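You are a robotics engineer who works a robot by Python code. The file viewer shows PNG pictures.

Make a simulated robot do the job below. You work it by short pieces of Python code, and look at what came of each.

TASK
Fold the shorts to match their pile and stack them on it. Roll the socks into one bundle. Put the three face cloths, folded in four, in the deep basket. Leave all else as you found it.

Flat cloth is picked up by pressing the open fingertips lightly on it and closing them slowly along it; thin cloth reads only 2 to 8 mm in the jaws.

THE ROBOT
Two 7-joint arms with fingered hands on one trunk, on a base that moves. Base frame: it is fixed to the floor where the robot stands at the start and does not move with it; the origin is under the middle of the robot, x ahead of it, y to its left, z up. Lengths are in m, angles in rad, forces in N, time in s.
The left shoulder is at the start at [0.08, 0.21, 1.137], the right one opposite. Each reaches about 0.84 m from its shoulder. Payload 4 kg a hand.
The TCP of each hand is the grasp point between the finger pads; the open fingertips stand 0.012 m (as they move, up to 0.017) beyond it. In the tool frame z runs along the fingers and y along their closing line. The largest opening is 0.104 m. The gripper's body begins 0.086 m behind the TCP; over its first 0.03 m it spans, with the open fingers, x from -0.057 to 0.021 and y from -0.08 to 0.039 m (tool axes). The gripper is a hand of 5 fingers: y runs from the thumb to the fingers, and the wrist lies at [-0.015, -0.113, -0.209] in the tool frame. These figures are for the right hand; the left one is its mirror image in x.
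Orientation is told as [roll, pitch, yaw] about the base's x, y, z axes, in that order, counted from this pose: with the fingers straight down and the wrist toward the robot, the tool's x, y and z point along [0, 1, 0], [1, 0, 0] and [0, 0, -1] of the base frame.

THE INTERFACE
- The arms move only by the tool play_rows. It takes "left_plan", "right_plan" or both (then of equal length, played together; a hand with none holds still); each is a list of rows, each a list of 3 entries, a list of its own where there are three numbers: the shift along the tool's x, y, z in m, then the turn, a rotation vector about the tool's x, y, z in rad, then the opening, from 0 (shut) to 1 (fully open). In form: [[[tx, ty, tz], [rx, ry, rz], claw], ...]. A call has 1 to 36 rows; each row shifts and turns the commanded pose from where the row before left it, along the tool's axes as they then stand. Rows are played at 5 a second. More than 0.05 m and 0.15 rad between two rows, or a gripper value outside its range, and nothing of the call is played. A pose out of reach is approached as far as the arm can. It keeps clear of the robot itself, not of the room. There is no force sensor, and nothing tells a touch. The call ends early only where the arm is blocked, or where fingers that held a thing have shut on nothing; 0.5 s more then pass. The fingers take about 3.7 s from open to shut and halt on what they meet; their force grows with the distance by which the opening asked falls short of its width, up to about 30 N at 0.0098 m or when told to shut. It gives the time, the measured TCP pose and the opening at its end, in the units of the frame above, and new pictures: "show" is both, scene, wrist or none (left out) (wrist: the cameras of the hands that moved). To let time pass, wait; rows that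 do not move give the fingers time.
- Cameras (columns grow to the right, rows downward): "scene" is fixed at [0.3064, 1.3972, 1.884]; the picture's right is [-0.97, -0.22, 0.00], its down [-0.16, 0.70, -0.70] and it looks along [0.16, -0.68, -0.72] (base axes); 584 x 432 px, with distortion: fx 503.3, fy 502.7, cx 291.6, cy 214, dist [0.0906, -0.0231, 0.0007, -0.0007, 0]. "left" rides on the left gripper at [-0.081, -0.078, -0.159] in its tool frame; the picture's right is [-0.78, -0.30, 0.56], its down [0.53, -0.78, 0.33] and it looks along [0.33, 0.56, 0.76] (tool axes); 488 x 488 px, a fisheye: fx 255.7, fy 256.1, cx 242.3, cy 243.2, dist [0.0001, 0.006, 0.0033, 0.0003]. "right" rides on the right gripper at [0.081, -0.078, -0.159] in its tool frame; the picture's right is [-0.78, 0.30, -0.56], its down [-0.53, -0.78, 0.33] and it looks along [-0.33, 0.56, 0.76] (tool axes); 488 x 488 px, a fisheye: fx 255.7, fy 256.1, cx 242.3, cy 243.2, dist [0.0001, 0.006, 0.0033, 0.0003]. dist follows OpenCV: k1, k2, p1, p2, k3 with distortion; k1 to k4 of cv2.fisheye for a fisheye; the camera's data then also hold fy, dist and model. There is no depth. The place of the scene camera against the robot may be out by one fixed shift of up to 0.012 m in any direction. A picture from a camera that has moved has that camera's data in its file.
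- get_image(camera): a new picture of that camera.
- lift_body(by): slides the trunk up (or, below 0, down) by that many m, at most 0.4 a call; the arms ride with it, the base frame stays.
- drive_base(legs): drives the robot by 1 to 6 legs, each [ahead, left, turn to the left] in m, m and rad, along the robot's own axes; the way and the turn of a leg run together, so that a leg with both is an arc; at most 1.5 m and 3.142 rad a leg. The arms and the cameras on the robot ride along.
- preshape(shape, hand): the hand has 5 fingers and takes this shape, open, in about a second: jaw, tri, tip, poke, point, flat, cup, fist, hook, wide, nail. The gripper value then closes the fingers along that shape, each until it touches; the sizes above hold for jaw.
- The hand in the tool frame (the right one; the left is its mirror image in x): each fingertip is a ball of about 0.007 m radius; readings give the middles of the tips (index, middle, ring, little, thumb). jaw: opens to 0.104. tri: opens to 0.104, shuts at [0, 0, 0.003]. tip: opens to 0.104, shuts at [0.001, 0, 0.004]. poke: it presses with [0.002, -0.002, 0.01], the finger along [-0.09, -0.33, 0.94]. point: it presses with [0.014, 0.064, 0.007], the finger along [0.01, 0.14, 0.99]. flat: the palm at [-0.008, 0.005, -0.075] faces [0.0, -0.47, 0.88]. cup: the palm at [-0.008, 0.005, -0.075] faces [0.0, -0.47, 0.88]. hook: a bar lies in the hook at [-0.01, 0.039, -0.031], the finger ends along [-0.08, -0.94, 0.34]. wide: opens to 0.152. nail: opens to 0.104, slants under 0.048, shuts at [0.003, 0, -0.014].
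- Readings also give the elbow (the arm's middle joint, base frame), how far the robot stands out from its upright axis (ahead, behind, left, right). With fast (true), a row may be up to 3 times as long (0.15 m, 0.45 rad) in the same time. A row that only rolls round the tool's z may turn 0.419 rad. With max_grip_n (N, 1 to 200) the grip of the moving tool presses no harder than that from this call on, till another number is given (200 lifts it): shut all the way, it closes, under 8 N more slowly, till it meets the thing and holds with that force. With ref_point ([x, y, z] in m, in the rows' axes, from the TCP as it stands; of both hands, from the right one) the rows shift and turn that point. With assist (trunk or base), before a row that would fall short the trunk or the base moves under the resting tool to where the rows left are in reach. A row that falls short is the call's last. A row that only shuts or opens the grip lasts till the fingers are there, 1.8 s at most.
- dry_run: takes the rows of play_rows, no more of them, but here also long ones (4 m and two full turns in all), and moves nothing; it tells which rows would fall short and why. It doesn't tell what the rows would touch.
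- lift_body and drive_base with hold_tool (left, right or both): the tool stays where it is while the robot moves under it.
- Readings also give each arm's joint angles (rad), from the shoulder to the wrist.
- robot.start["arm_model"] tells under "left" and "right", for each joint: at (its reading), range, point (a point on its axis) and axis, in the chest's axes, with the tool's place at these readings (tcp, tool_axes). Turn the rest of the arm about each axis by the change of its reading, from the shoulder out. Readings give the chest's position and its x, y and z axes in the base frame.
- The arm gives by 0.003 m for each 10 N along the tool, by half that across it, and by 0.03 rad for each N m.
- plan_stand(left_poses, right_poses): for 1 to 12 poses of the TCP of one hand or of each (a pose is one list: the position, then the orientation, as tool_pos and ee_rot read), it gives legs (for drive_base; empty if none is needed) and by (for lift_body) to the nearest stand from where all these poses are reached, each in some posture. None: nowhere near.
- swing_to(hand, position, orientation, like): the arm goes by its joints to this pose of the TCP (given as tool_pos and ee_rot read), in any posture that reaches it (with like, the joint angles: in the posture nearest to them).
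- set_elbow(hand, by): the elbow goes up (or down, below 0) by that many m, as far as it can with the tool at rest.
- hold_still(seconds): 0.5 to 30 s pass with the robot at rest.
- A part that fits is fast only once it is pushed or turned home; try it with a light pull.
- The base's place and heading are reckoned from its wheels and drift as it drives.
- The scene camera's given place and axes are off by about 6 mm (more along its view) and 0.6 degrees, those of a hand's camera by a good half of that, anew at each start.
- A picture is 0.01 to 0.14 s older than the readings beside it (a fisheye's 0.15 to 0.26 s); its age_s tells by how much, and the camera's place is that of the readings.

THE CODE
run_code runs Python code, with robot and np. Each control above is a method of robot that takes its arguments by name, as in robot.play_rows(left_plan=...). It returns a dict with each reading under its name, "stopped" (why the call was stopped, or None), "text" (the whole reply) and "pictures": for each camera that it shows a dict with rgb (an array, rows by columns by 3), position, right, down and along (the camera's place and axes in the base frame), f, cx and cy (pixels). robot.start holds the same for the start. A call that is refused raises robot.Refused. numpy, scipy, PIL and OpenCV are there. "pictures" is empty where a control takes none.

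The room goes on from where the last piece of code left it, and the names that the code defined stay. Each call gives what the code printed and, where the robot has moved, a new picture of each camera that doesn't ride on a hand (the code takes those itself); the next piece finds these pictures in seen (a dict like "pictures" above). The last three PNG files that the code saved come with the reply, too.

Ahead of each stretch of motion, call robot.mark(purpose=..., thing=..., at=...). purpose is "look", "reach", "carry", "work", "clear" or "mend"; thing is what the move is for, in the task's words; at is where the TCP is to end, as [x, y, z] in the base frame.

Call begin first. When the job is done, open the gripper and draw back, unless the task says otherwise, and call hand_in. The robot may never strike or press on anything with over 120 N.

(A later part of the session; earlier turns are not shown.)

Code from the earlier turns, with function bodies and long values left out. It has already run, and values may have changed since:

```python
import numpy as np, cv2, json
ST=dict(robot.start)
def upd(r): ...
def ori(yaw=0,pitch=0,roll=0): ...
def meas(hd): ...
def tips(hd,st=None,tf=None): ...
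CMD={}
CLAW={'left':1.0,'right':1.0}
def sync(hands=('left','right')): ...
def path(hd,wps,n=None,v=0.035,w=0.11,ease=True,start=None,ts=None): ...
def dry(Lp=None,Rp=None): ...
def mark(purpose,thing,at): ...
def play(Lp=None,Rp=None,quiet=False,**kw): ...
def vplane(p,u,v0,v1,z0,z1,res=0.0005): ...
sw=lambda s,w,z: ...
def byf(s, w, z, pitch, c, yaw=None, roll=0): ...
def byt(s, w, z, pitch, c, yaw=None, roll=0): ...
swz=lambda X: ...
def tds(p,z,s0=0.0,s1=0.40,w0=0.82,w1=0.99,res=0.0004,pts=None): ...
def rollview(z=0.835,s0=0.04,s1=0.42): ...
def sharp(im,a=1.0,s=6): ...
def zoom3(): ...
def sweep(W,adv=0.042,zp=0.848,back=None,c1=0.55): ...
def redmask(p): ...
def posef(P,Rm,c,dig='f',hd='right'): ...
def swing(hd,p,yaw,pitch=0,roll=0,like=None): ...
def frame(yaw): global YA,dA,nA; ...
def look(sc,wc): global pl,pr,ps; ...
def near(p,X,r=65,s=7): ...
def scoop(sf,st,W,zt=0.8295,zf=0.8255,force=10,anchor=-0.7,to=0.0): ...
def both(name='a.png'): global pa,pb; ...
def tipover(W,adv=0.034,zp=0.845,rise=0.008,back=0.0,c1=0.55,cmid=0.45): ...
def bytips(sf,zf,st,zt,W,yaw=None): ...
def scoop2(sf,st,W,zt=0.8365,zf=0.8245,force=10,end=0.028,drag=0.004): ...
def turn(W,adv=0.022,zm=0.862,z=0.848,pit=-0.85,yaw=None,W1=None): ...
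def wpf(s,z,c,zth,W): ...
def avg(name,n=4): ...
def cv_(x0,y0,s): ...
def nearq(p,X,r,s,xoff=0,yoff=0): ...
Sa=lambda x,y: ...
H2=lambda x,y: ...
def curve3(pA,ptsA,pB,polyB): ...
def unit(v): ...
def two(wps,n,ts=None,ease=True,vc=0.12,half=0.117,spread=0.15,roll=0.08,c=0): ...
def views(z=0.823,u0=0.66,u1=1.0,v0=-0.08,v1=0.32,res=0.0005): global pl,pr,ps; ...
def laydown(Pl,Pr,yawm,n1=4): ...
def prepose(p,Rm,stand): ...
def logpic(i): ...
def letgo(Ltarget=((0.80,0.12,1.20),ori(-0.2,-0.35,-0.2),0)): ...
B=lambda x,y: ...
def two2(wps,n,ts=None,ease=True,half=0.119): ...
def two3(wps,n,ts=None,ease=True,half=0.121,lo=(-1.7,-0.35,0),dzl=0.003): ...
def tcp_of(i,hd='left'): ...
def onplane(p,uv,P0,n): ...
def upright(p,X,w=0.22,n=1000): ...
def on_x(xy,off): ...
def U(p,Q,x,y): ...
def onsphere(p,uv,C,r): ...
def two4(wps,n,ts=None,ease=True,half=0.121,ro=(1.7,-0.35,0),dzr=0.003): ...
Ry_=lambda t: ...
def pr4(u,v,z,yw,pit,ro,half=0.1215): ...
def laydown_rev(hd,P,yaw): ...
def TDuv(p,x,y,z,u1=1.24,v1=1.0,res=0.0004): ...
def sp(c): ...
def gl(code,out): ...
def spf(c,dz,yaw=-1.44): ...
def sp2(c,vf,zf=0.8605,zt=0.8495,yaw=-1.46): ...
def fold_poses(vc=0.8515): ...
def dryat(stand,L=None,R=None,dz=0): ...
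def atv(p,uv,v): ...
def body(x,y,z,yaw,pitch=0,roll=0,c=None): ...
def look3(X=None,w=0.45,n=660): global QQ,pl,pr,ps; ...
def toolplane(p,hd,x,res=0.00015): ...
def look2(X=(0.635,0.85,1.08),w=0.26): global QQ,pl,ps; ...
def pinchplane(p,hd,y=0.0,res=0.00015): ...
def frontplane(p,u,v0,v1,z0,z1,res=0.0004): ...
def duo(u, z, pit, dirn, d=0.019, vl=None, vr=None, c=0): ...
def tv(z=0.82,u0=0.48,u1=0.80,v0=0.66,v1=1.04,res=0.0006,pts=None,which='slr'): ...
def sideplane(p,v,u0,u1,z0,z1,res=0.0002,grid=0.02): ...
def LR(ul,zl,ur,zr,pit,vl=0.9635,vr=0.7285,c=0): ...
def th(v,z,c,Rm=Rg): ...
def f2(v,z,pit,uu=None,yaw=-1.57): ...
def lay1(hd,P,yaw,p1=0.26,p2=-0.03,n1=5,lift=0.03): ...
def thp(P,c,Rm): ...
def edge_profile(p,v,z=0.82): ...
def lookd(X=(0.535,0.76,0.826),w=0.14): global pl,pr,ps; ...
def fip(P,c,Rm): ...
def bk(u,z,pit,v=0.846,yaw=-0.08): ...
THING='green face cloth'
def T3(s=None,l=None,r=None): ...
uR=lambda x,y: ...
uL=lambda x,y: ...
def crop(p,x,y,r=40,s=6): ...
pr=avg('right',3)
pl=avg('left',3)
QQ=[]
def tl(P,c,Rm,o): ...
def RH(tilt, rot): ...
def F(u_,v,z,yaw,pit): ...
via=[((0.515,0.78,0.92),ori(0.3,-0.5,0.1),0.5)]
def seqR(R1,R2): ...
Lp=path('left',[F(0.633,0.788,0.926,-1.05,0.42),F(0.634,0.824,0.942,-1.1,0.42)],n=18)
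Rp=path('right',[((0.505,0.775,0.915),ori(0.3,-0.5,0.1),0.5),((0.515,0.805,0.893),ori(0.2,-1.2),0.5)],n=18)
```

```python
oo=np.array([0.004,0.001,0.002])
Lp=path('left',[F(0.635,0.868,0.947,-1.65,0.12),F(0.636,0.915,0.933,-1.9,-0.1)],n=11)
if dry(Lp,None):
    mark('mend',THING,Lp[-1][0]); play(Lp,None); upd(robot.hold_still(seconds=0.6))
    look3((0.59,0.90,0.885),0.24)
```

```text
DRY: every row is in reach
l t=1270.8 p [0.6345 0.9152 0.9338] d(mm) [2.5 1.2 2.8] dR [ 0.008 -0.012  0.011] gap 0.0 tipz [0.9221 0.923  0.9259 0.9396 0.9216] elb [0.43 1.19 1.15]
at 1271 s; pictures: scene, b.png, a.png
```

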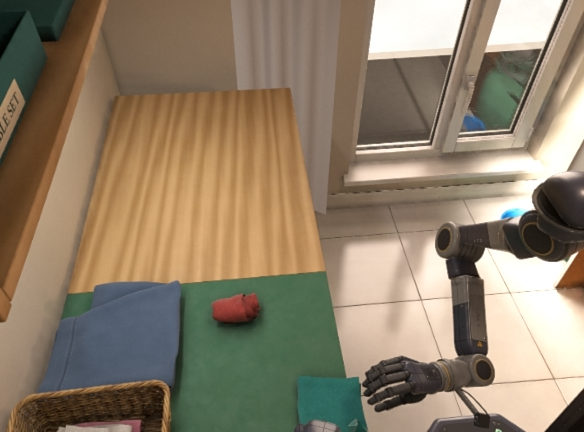

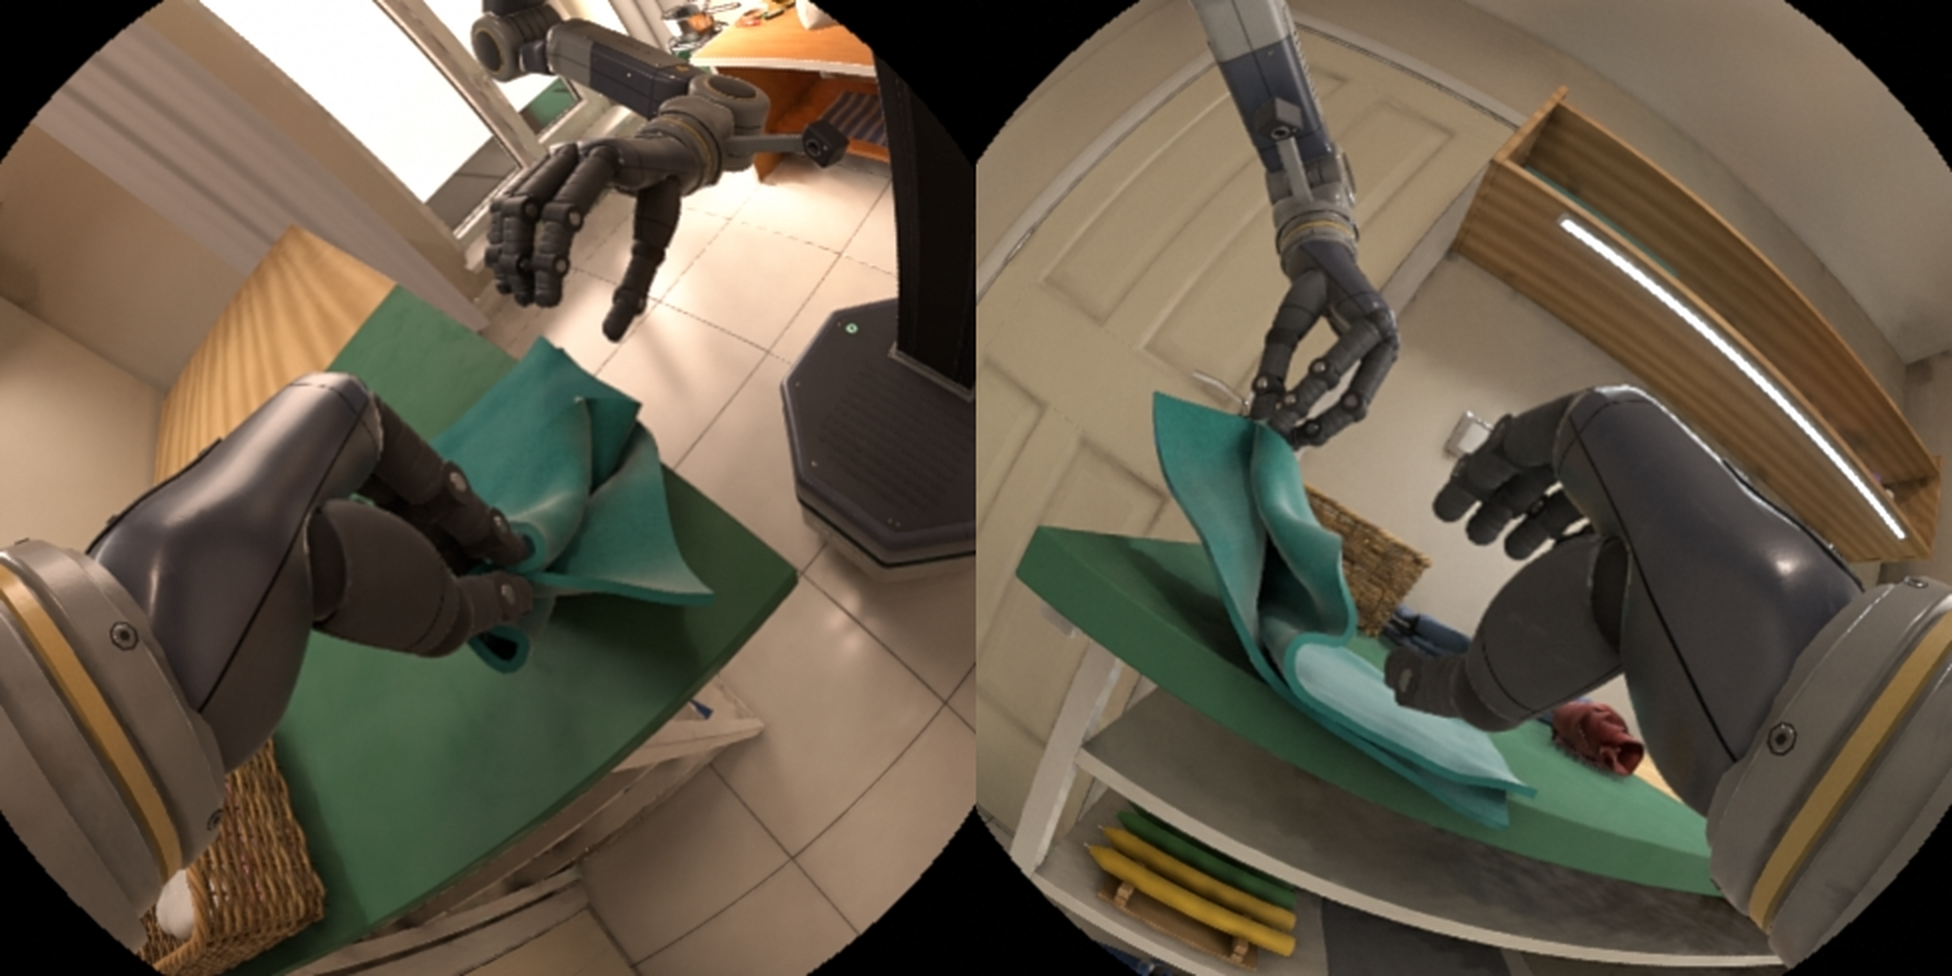

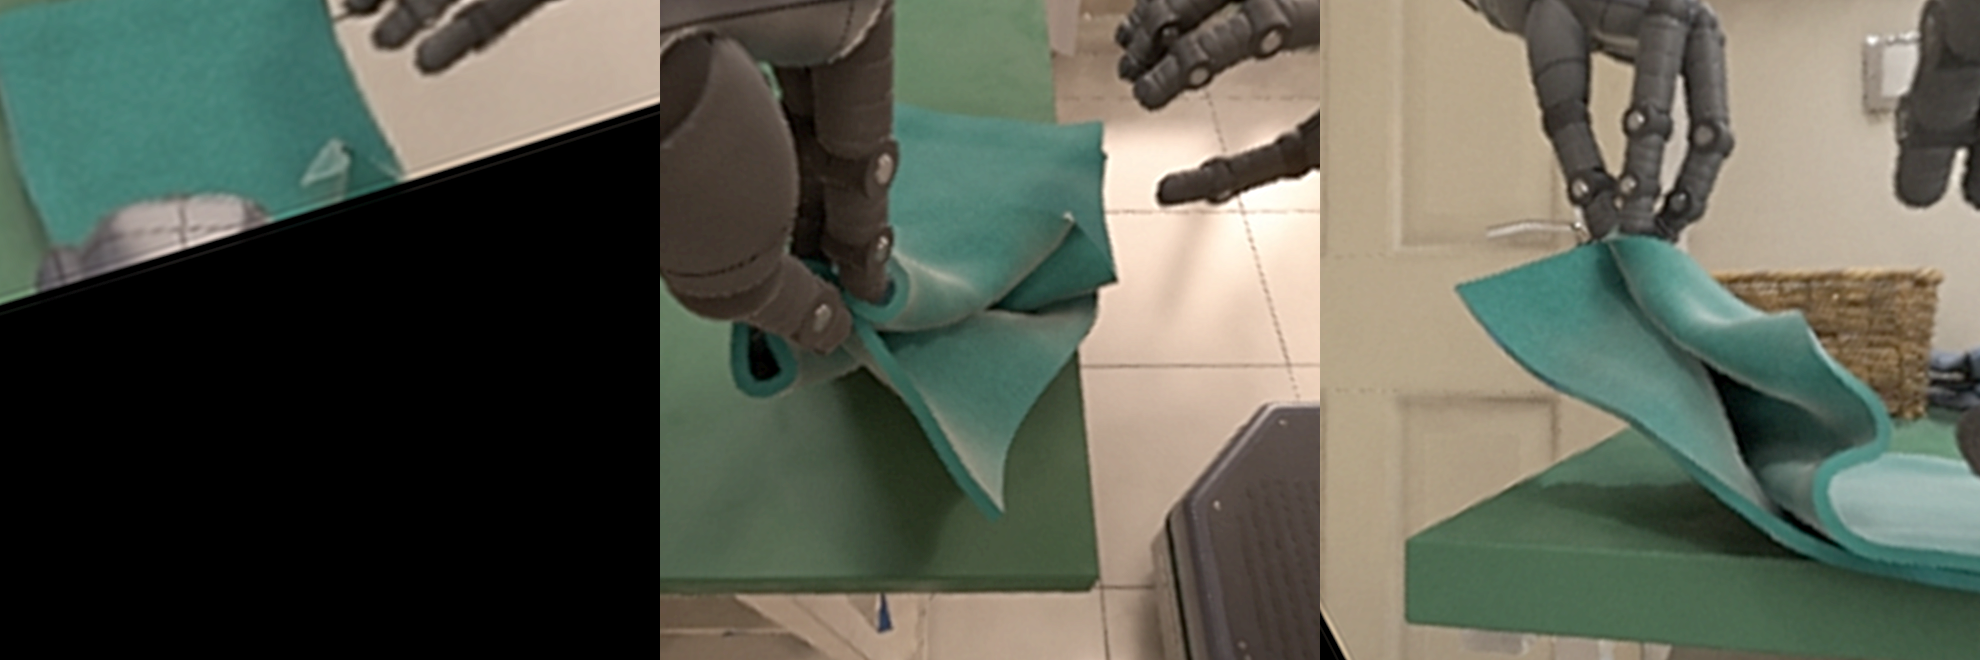

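```python
Lp=path('left',[F(0.630,0.938,0.915,-2.55,-0.2)],n=8)
if dry(Lp,None):
    mark('mend',THING,Lp[-1][0]); play(Lp,None); upd(robot.hold_still(seconds=0.8))
    look3((0.59,0.92,0.875),0.24)
```

```text
DRY: every row is in reach
l t=1274.2 p [0.6281 0.9365 0.9173] d(mm) [ 2.1 -0.5  4.3] dR [ 0.014 -0.017  0.061] gap 0.0 tipz [0.9061 0.9064 0.9092 0.9226 0.9041] elb [0.46 1.07 1.16]
at 1275 s; pictures: scene, b.png, a.png
```

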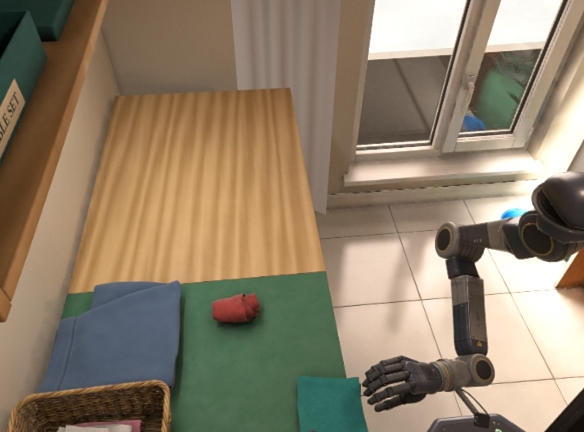

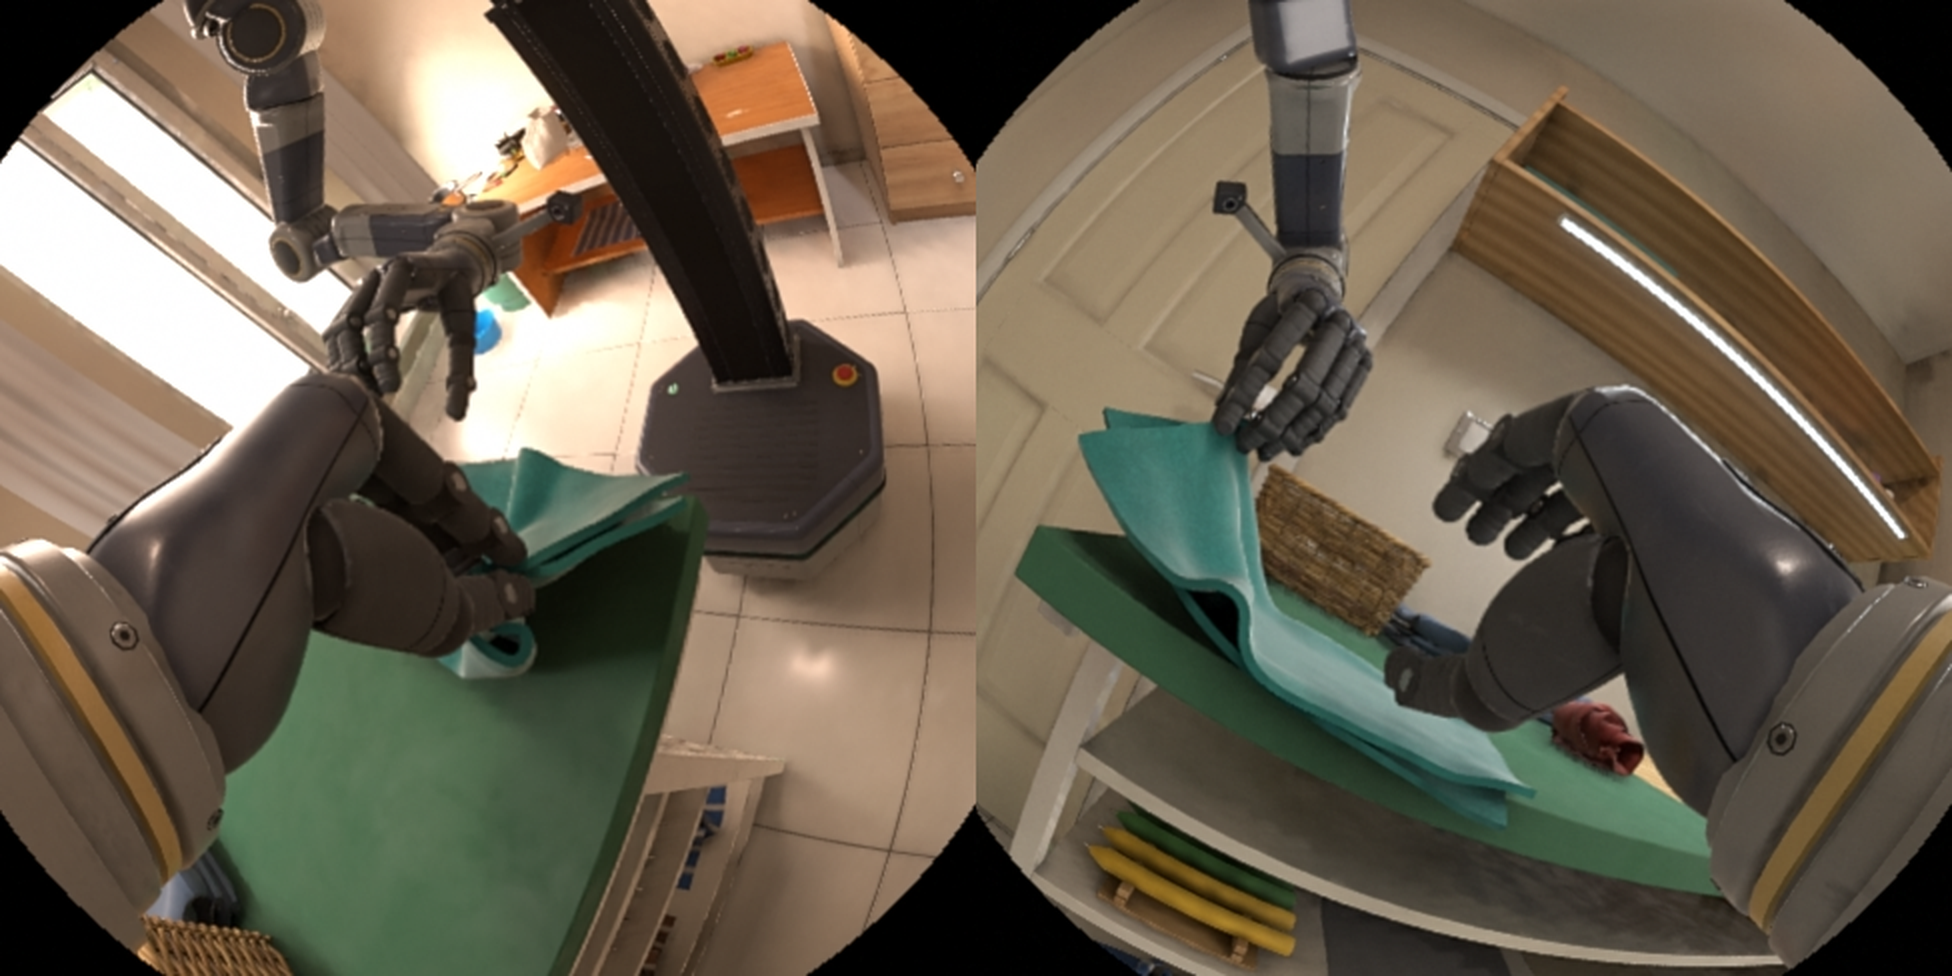

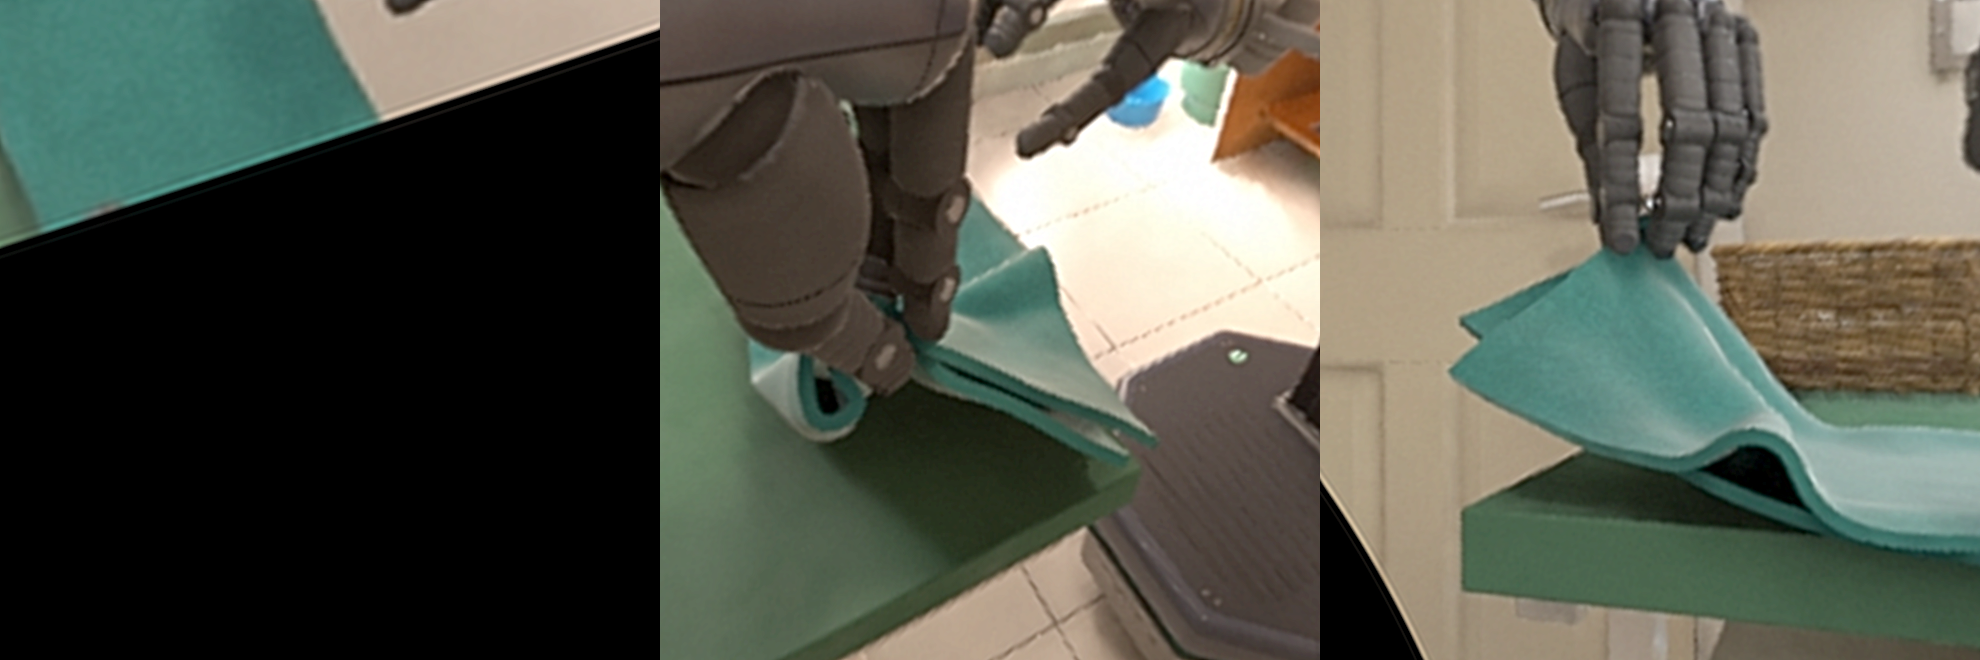

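```python
Lp=path('left',[F(0.637,0.915,0.933,-1.9,-0.1),F(0.636,0.868,0.947,-1.35,0.2),F(0.634,0.820,0.941,-0.95,0.42)],n=20)
if dry(Lp,None):
    mark('mend',THING,Lp[-1][0]); play(Lp,None); upd(robot.hold_still(seconds=0.8))
    look3((0.58,0.825,0.885),0.2)
```

```text
DRY: every row is in reach
l t=1280.2 p [0.6383 0.818  0.9427] d(mm) [ 8.3 -1.   3.7] dR [ 0.013 -0.018  0.057] gap 0.0 tipz [0.9309 0.929  0.935  0.9472 0.9378] elb [0.45 1.06 1.27]
at 1281 s; pictures: scene, b.png, a.png
```

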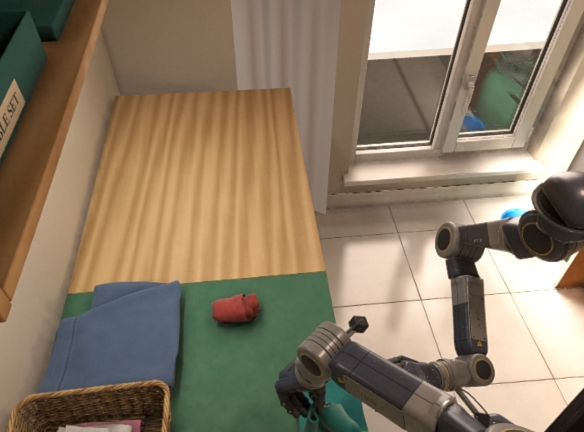

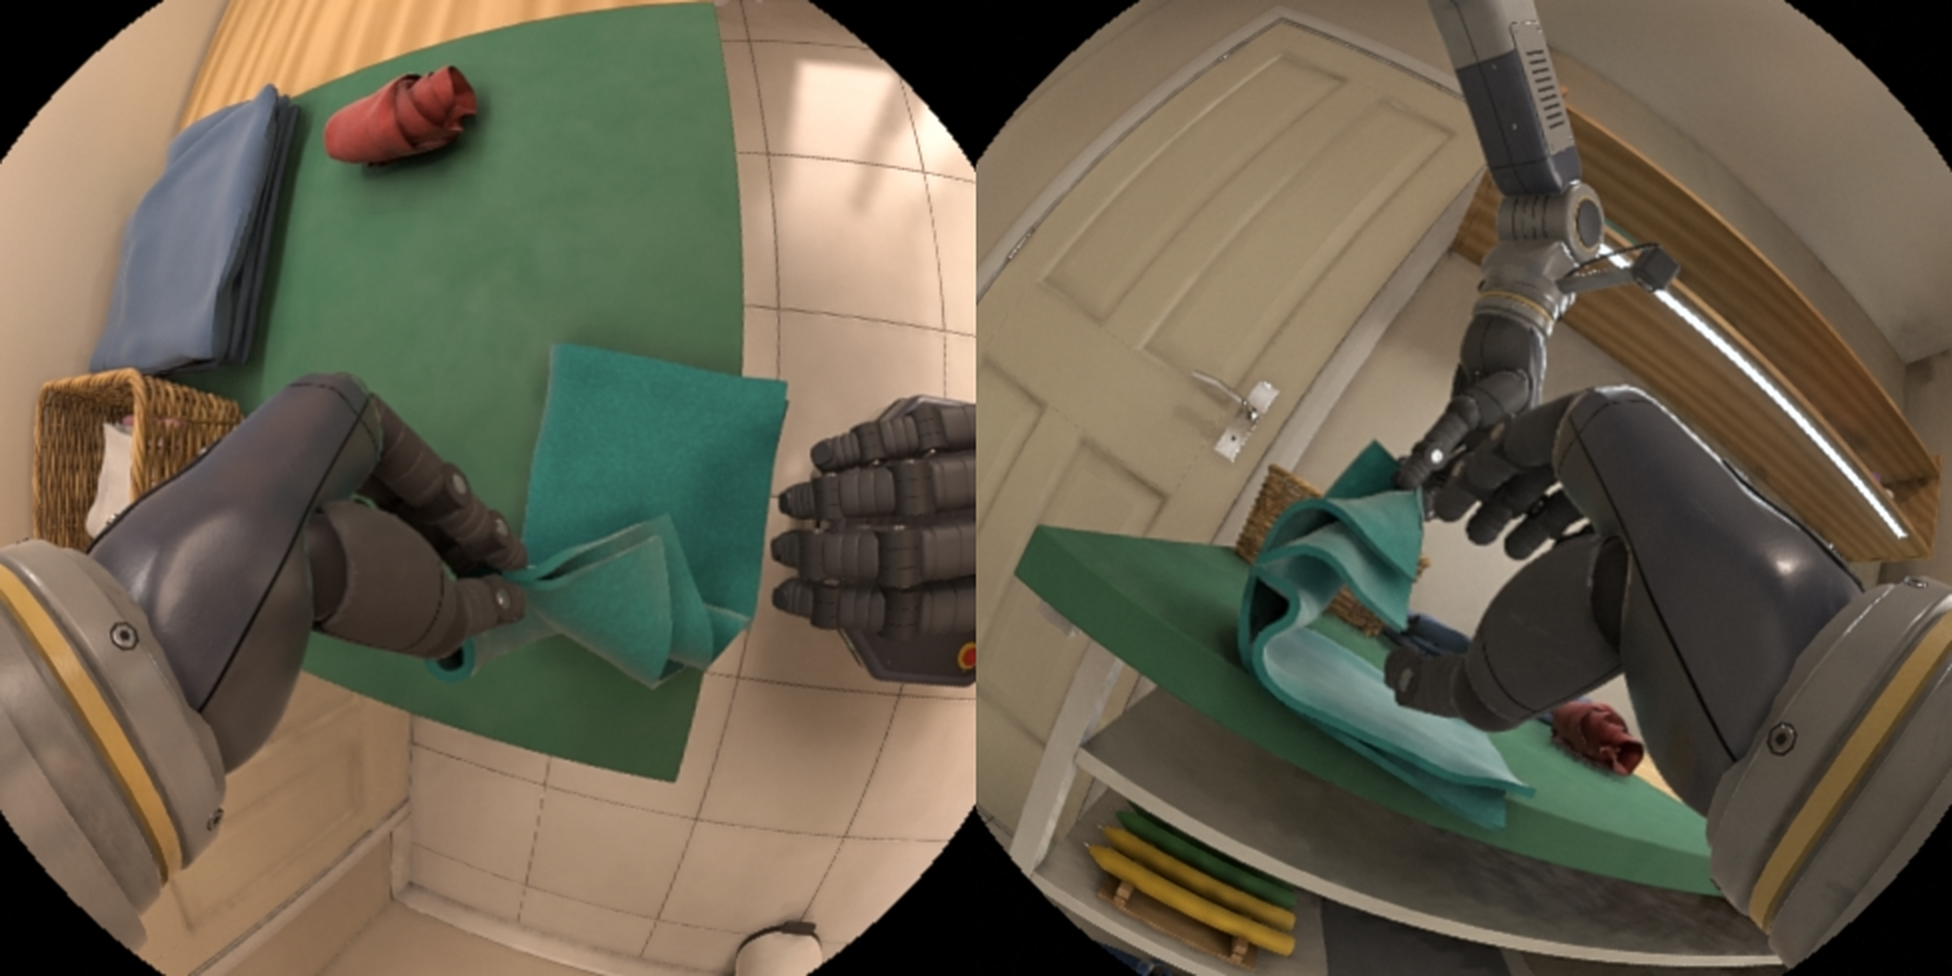

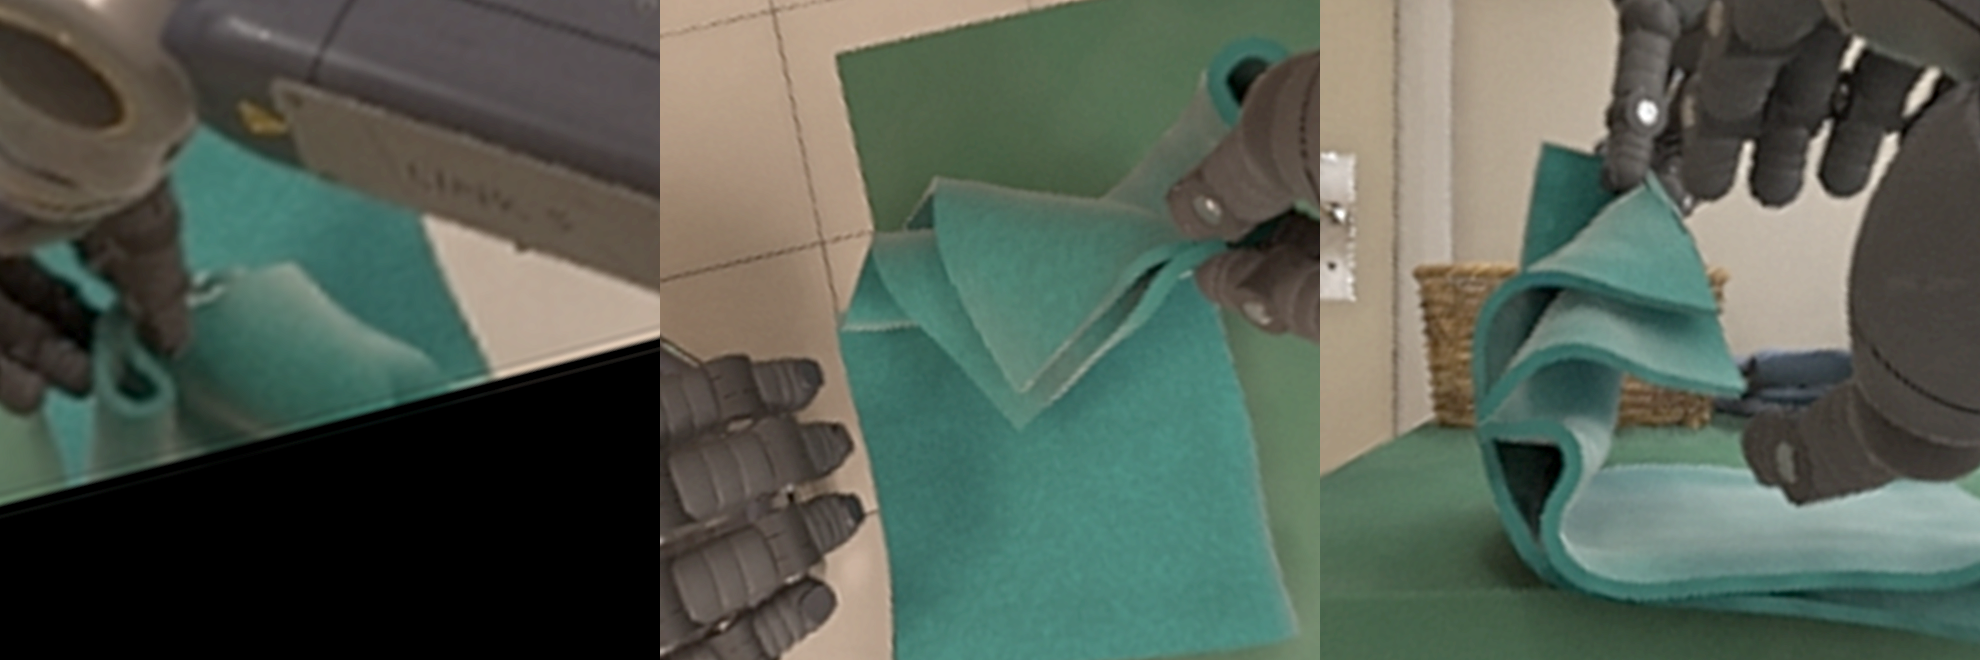

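```python
sync(['left']); print(CMD['left'][0],CLAW)
print('P2',T3(None,(1020,392),(1715,315)),'P1',T3(None,(1020,428),(1740,392)))
e2L=[U(pl,QQ[1],x-660,y) for x,y in[(990,345),(960,290),(940,235)]]; e2R=[U(pr,QQ[2],x-1320,y) for x,y in[(1715,315),(1660,305),(1600,287),(1545,277),(1500,290),(1485,330)]]
print('edge2'); curve3(pl,e2L,pr,e2R)
e1L=[U(pl,QQ[1],x-660,y) for x,y in[(975,380),(935,335),(895,285)]]; e1R=[U(pr,QQ[2],x-1320,y) for x,y in[(1740,392),(1680,382),(1620,362),(1570,350),(1525,365),(1490,410)]]
print('edge1'); curve3(pl,e1L,pr,e1R)
h2L=[U(pl,QQ[1],x-660,y) for x,y in[(1060,350),(1100,305),(1140,265)]]; h2R=[U(pr,QQ[2],x-1320,y) for x,y in[(1715,315),(1700,260),(1675,215),(1648,180)]]
print('hem2'); curve3(pl,h2L,pr,h2R); print(tips('left').round(3))
```

```text
[0.6388 0.8182 0.9423] {'left': 0.0, 'right': 0.5}
P2 (array([0.584 , 0.8042, 0.8897]), [0.0003, 0.0003]) P1 (array([0.583 , 0.7963, 0.8659]), [0.0006, 0.0006])
edge2
[0.5786 0.8191 0.892 ] 0.0 35
[0.5737 0.8361 0.8963] 0.0001 79
[0.5716 0.8528 0.8996] 0.0001 123
edge1
[0.5724 0.8136 0.8691] 0.0 36
[0.5632 0.8299 0.874 ] 0.0001 76
[0.5545 0.8475 0.8788] 0.0001 123
hem2
[0.5955 0.8096 0.9117] 0.0 92
[0.6062 0.816  0.926 ] 0.0 151
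[0.6163 0.8213 0.9357] 0.0001 189
[[0.634 0.814 0.938]
 [0.649 0.824 0.936]
 [0.66  0.835 0.942]
 [0.676 0.84  0.954]
 [0.632 0.83  0.944]]
at 1281 s; pictures: none, as the robot has not moved
```

```python
RA=ori(0.2,0.45,1.3); G=np.array([0.591,0.826,0.902]); print(np.round(RA,2))
pre=G-0.04*RA[:,2]
Rp=path('right',[((0.525,0.755,0.905),ori(0.25,-0.45,0.45),0.42),((0.575,0.752,0.912),ori(0.22,0.2,1.05),0.38),(pre,RA,0.38)],n=22)
full=Rp+path('right',[(G,RA,0),((0.552,0.80,0.915),ori(-0.15,0.65,1.25),0),((0.546,0.745,0.88),ori(-0.25,0.7,1.2),0)],start=Rp[-1],n=12)
ok=dry(None,full); print(pre)
```

```text
[[ 0.36  0.88 -0.31]
 [ 0.35  0.18  0.92]
 [ 0.87 -0.43 -0.24]]
DRY: every row is in reach
[0.6032 0.7892 0.9116]
at 1281 s; pictures: scene
```

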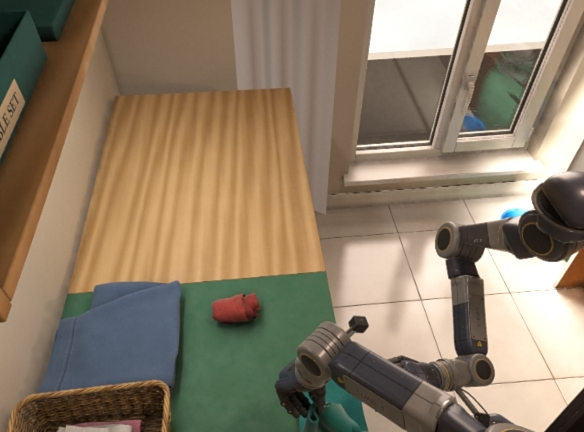

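```python
camL=meas('left')[0]+meas('left')[1]@np.array([-0.081,-0.078,-0.159])
print(np.round([np.linalg.norm(p+R_@np.array([0.081,-0.078,-0.159])-camL) for p,R_,_ in Rp],2))
mark('mend',THING,pre); play(None,Rp); upd(robot.hold_still(seconds=0.5))
look3((0.59,0.815,0.895),0.15); print(tips('right').round(3))
```

```text
[0.35 0.34 0.33 0.32 0.3  0.28 0.26 0.24 0.22 0.2  0.19 0.17 0.15 0.14 0.13 0.13 0.13 0.14 0.14 0.14 0.14 0.14]
r t=1285.9 p [0.6016 0.7889 0.9115] d(mm) [-1.6 -0.2 -0.1] dR [-0.     0.002  0.005] gap 0.0396 tipz [0.8971 0.8829 0.8683 0.8572 0.9162] elb [0.37 0.41 1.18]
[[0.625 0.8   0.903]
 [0.62  0.794 0.889]
 [0.616 0.784 0.875]
 [0.616 0.769 0.864]
 [0.577 0.786 0.923]]
at 1286 s; pictures: scene, b.png, a.png
```

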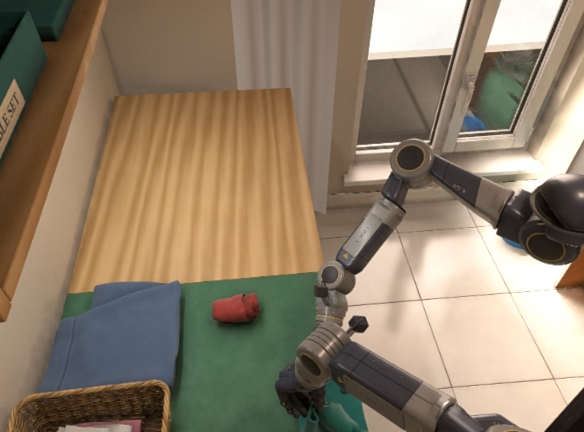

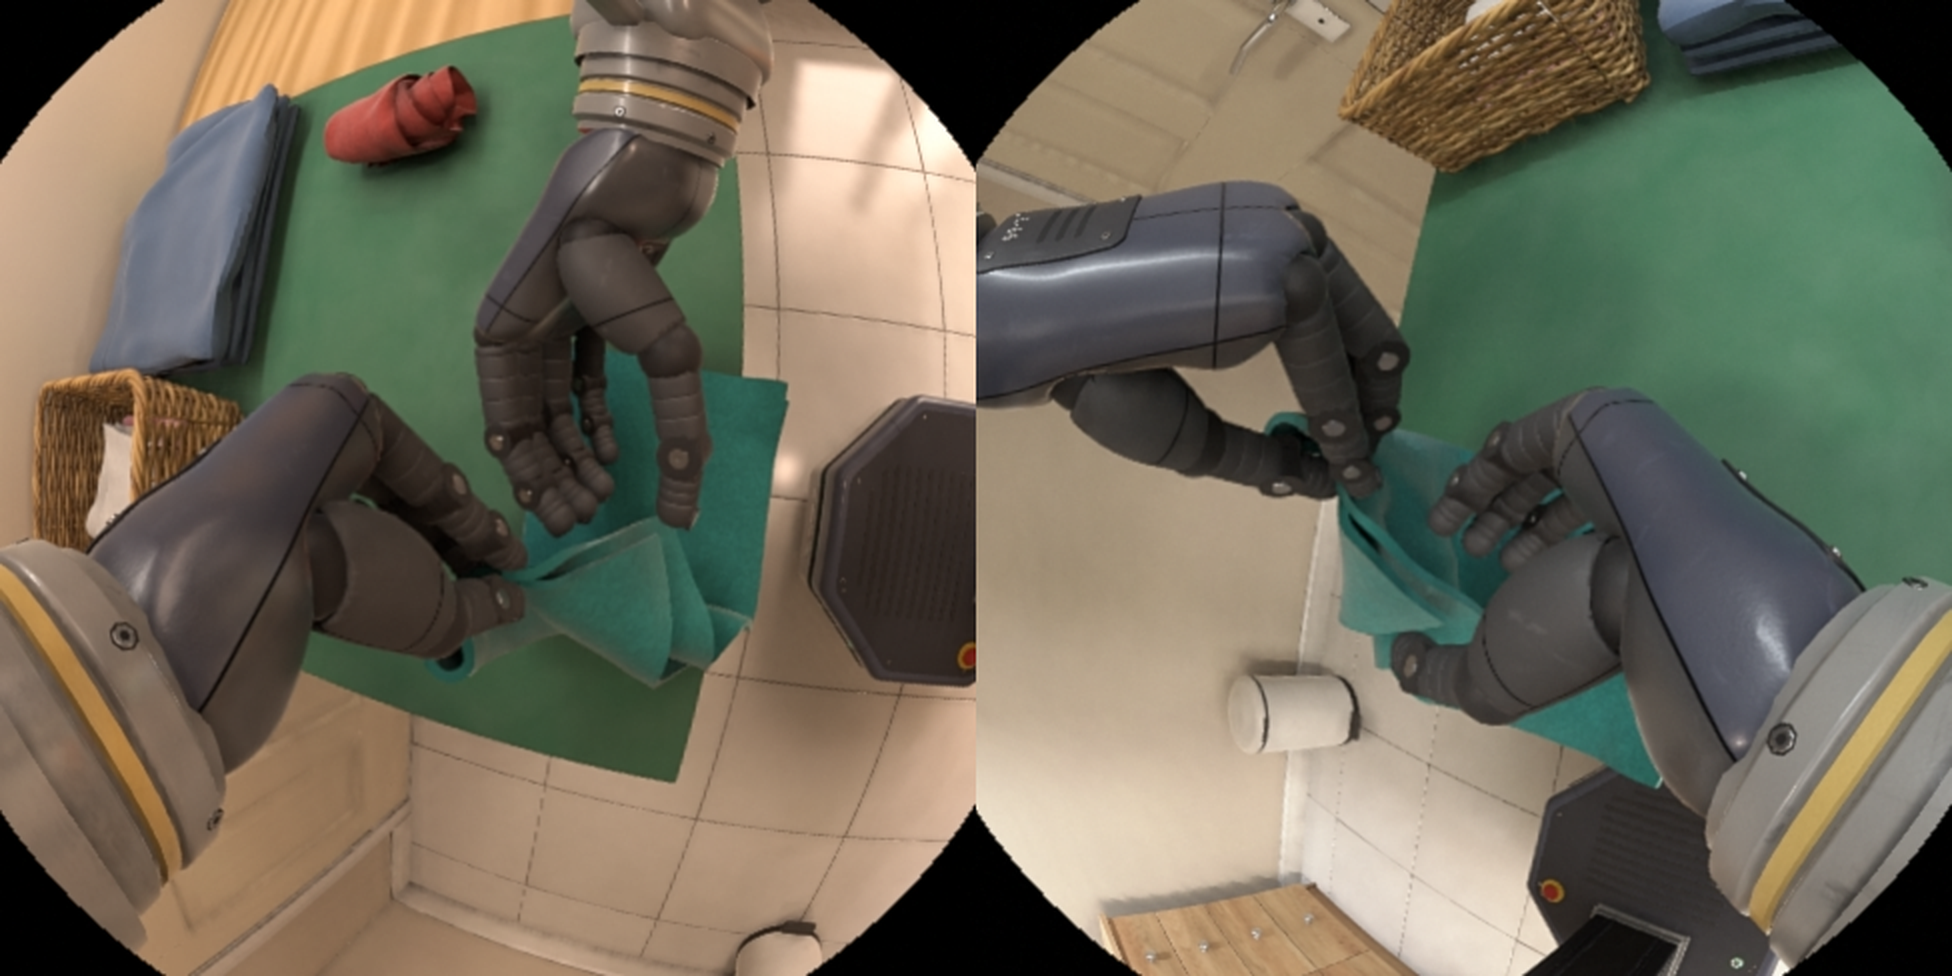

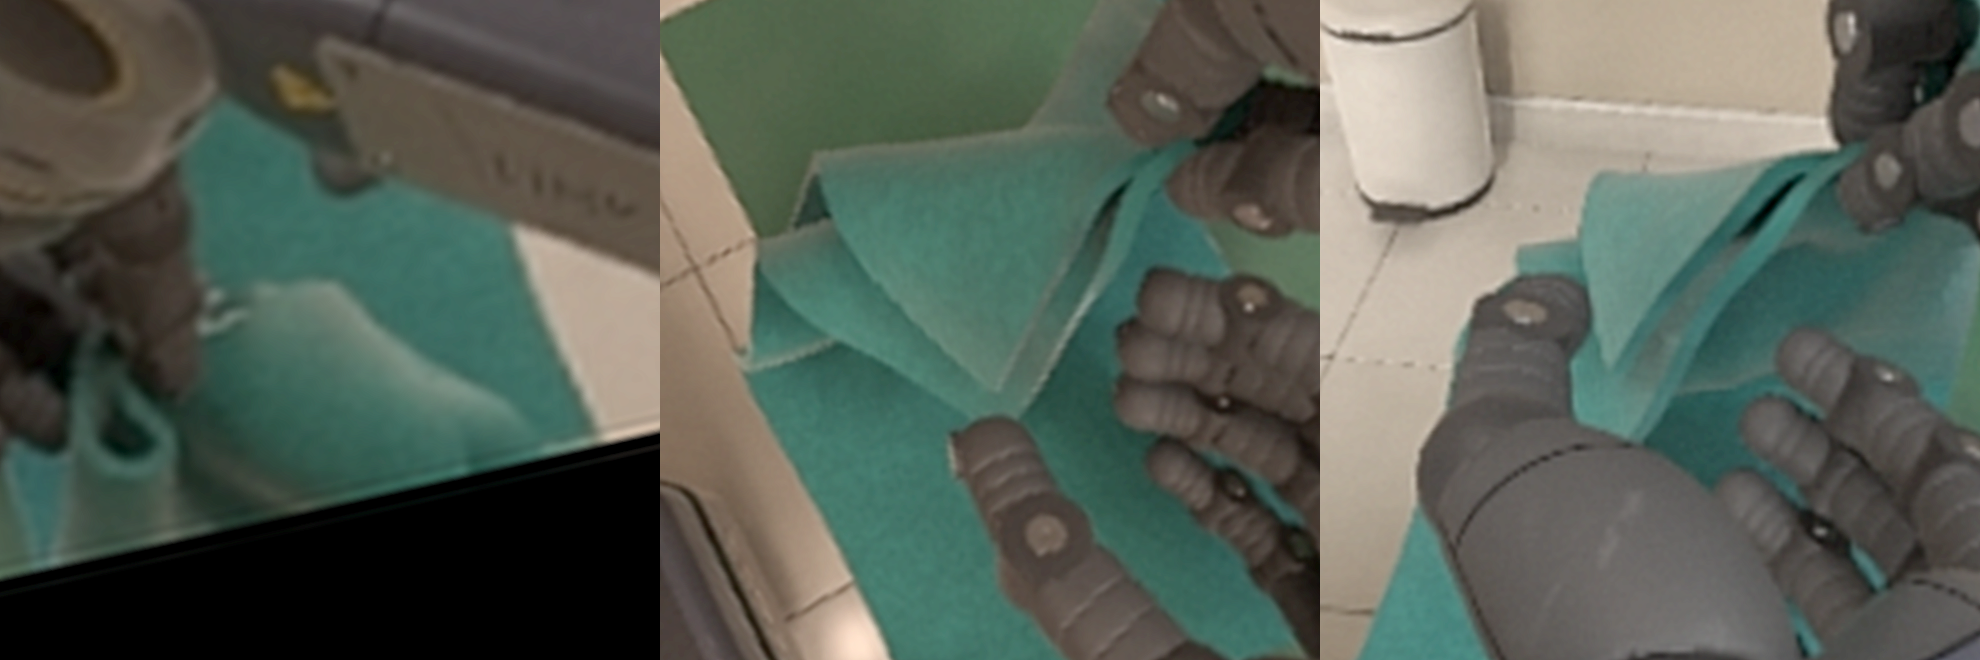

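```python
G2=G+RA@np.array([0.002,0.002,0.0])
Rp=path('right',[(G2,RA,0.33)],n=6); Rp+=[(G2,RA,max(0,0.33-0.045*i)) for i in range(1,10)]
mark('mend',THING,G2); play(None,Rp,max_grip_n=10)
look3((0.59,0.825,0.895),0.17); print(tips('right').round(3))
```

```text
r t=1291.0 p [0.5917 0.8272 0.9028] d(mm) [-1.8  0.1 -0.1] dR [0.001 0.002 0.006] gap 0.0125 tipz [0.8941 0.8806 0.8671 0.8575 0.8992] elb [0.39 0.43 1.17]
[[0.603 0.835 0.901]
 [0.597 0.828 0.888]
 [0.589 0.819 0.874]
 [0.591 0.804 0.865]
 [0.587 0.826 0.906]]
at 1291 s; pictures: scene, b.png, a.png
```

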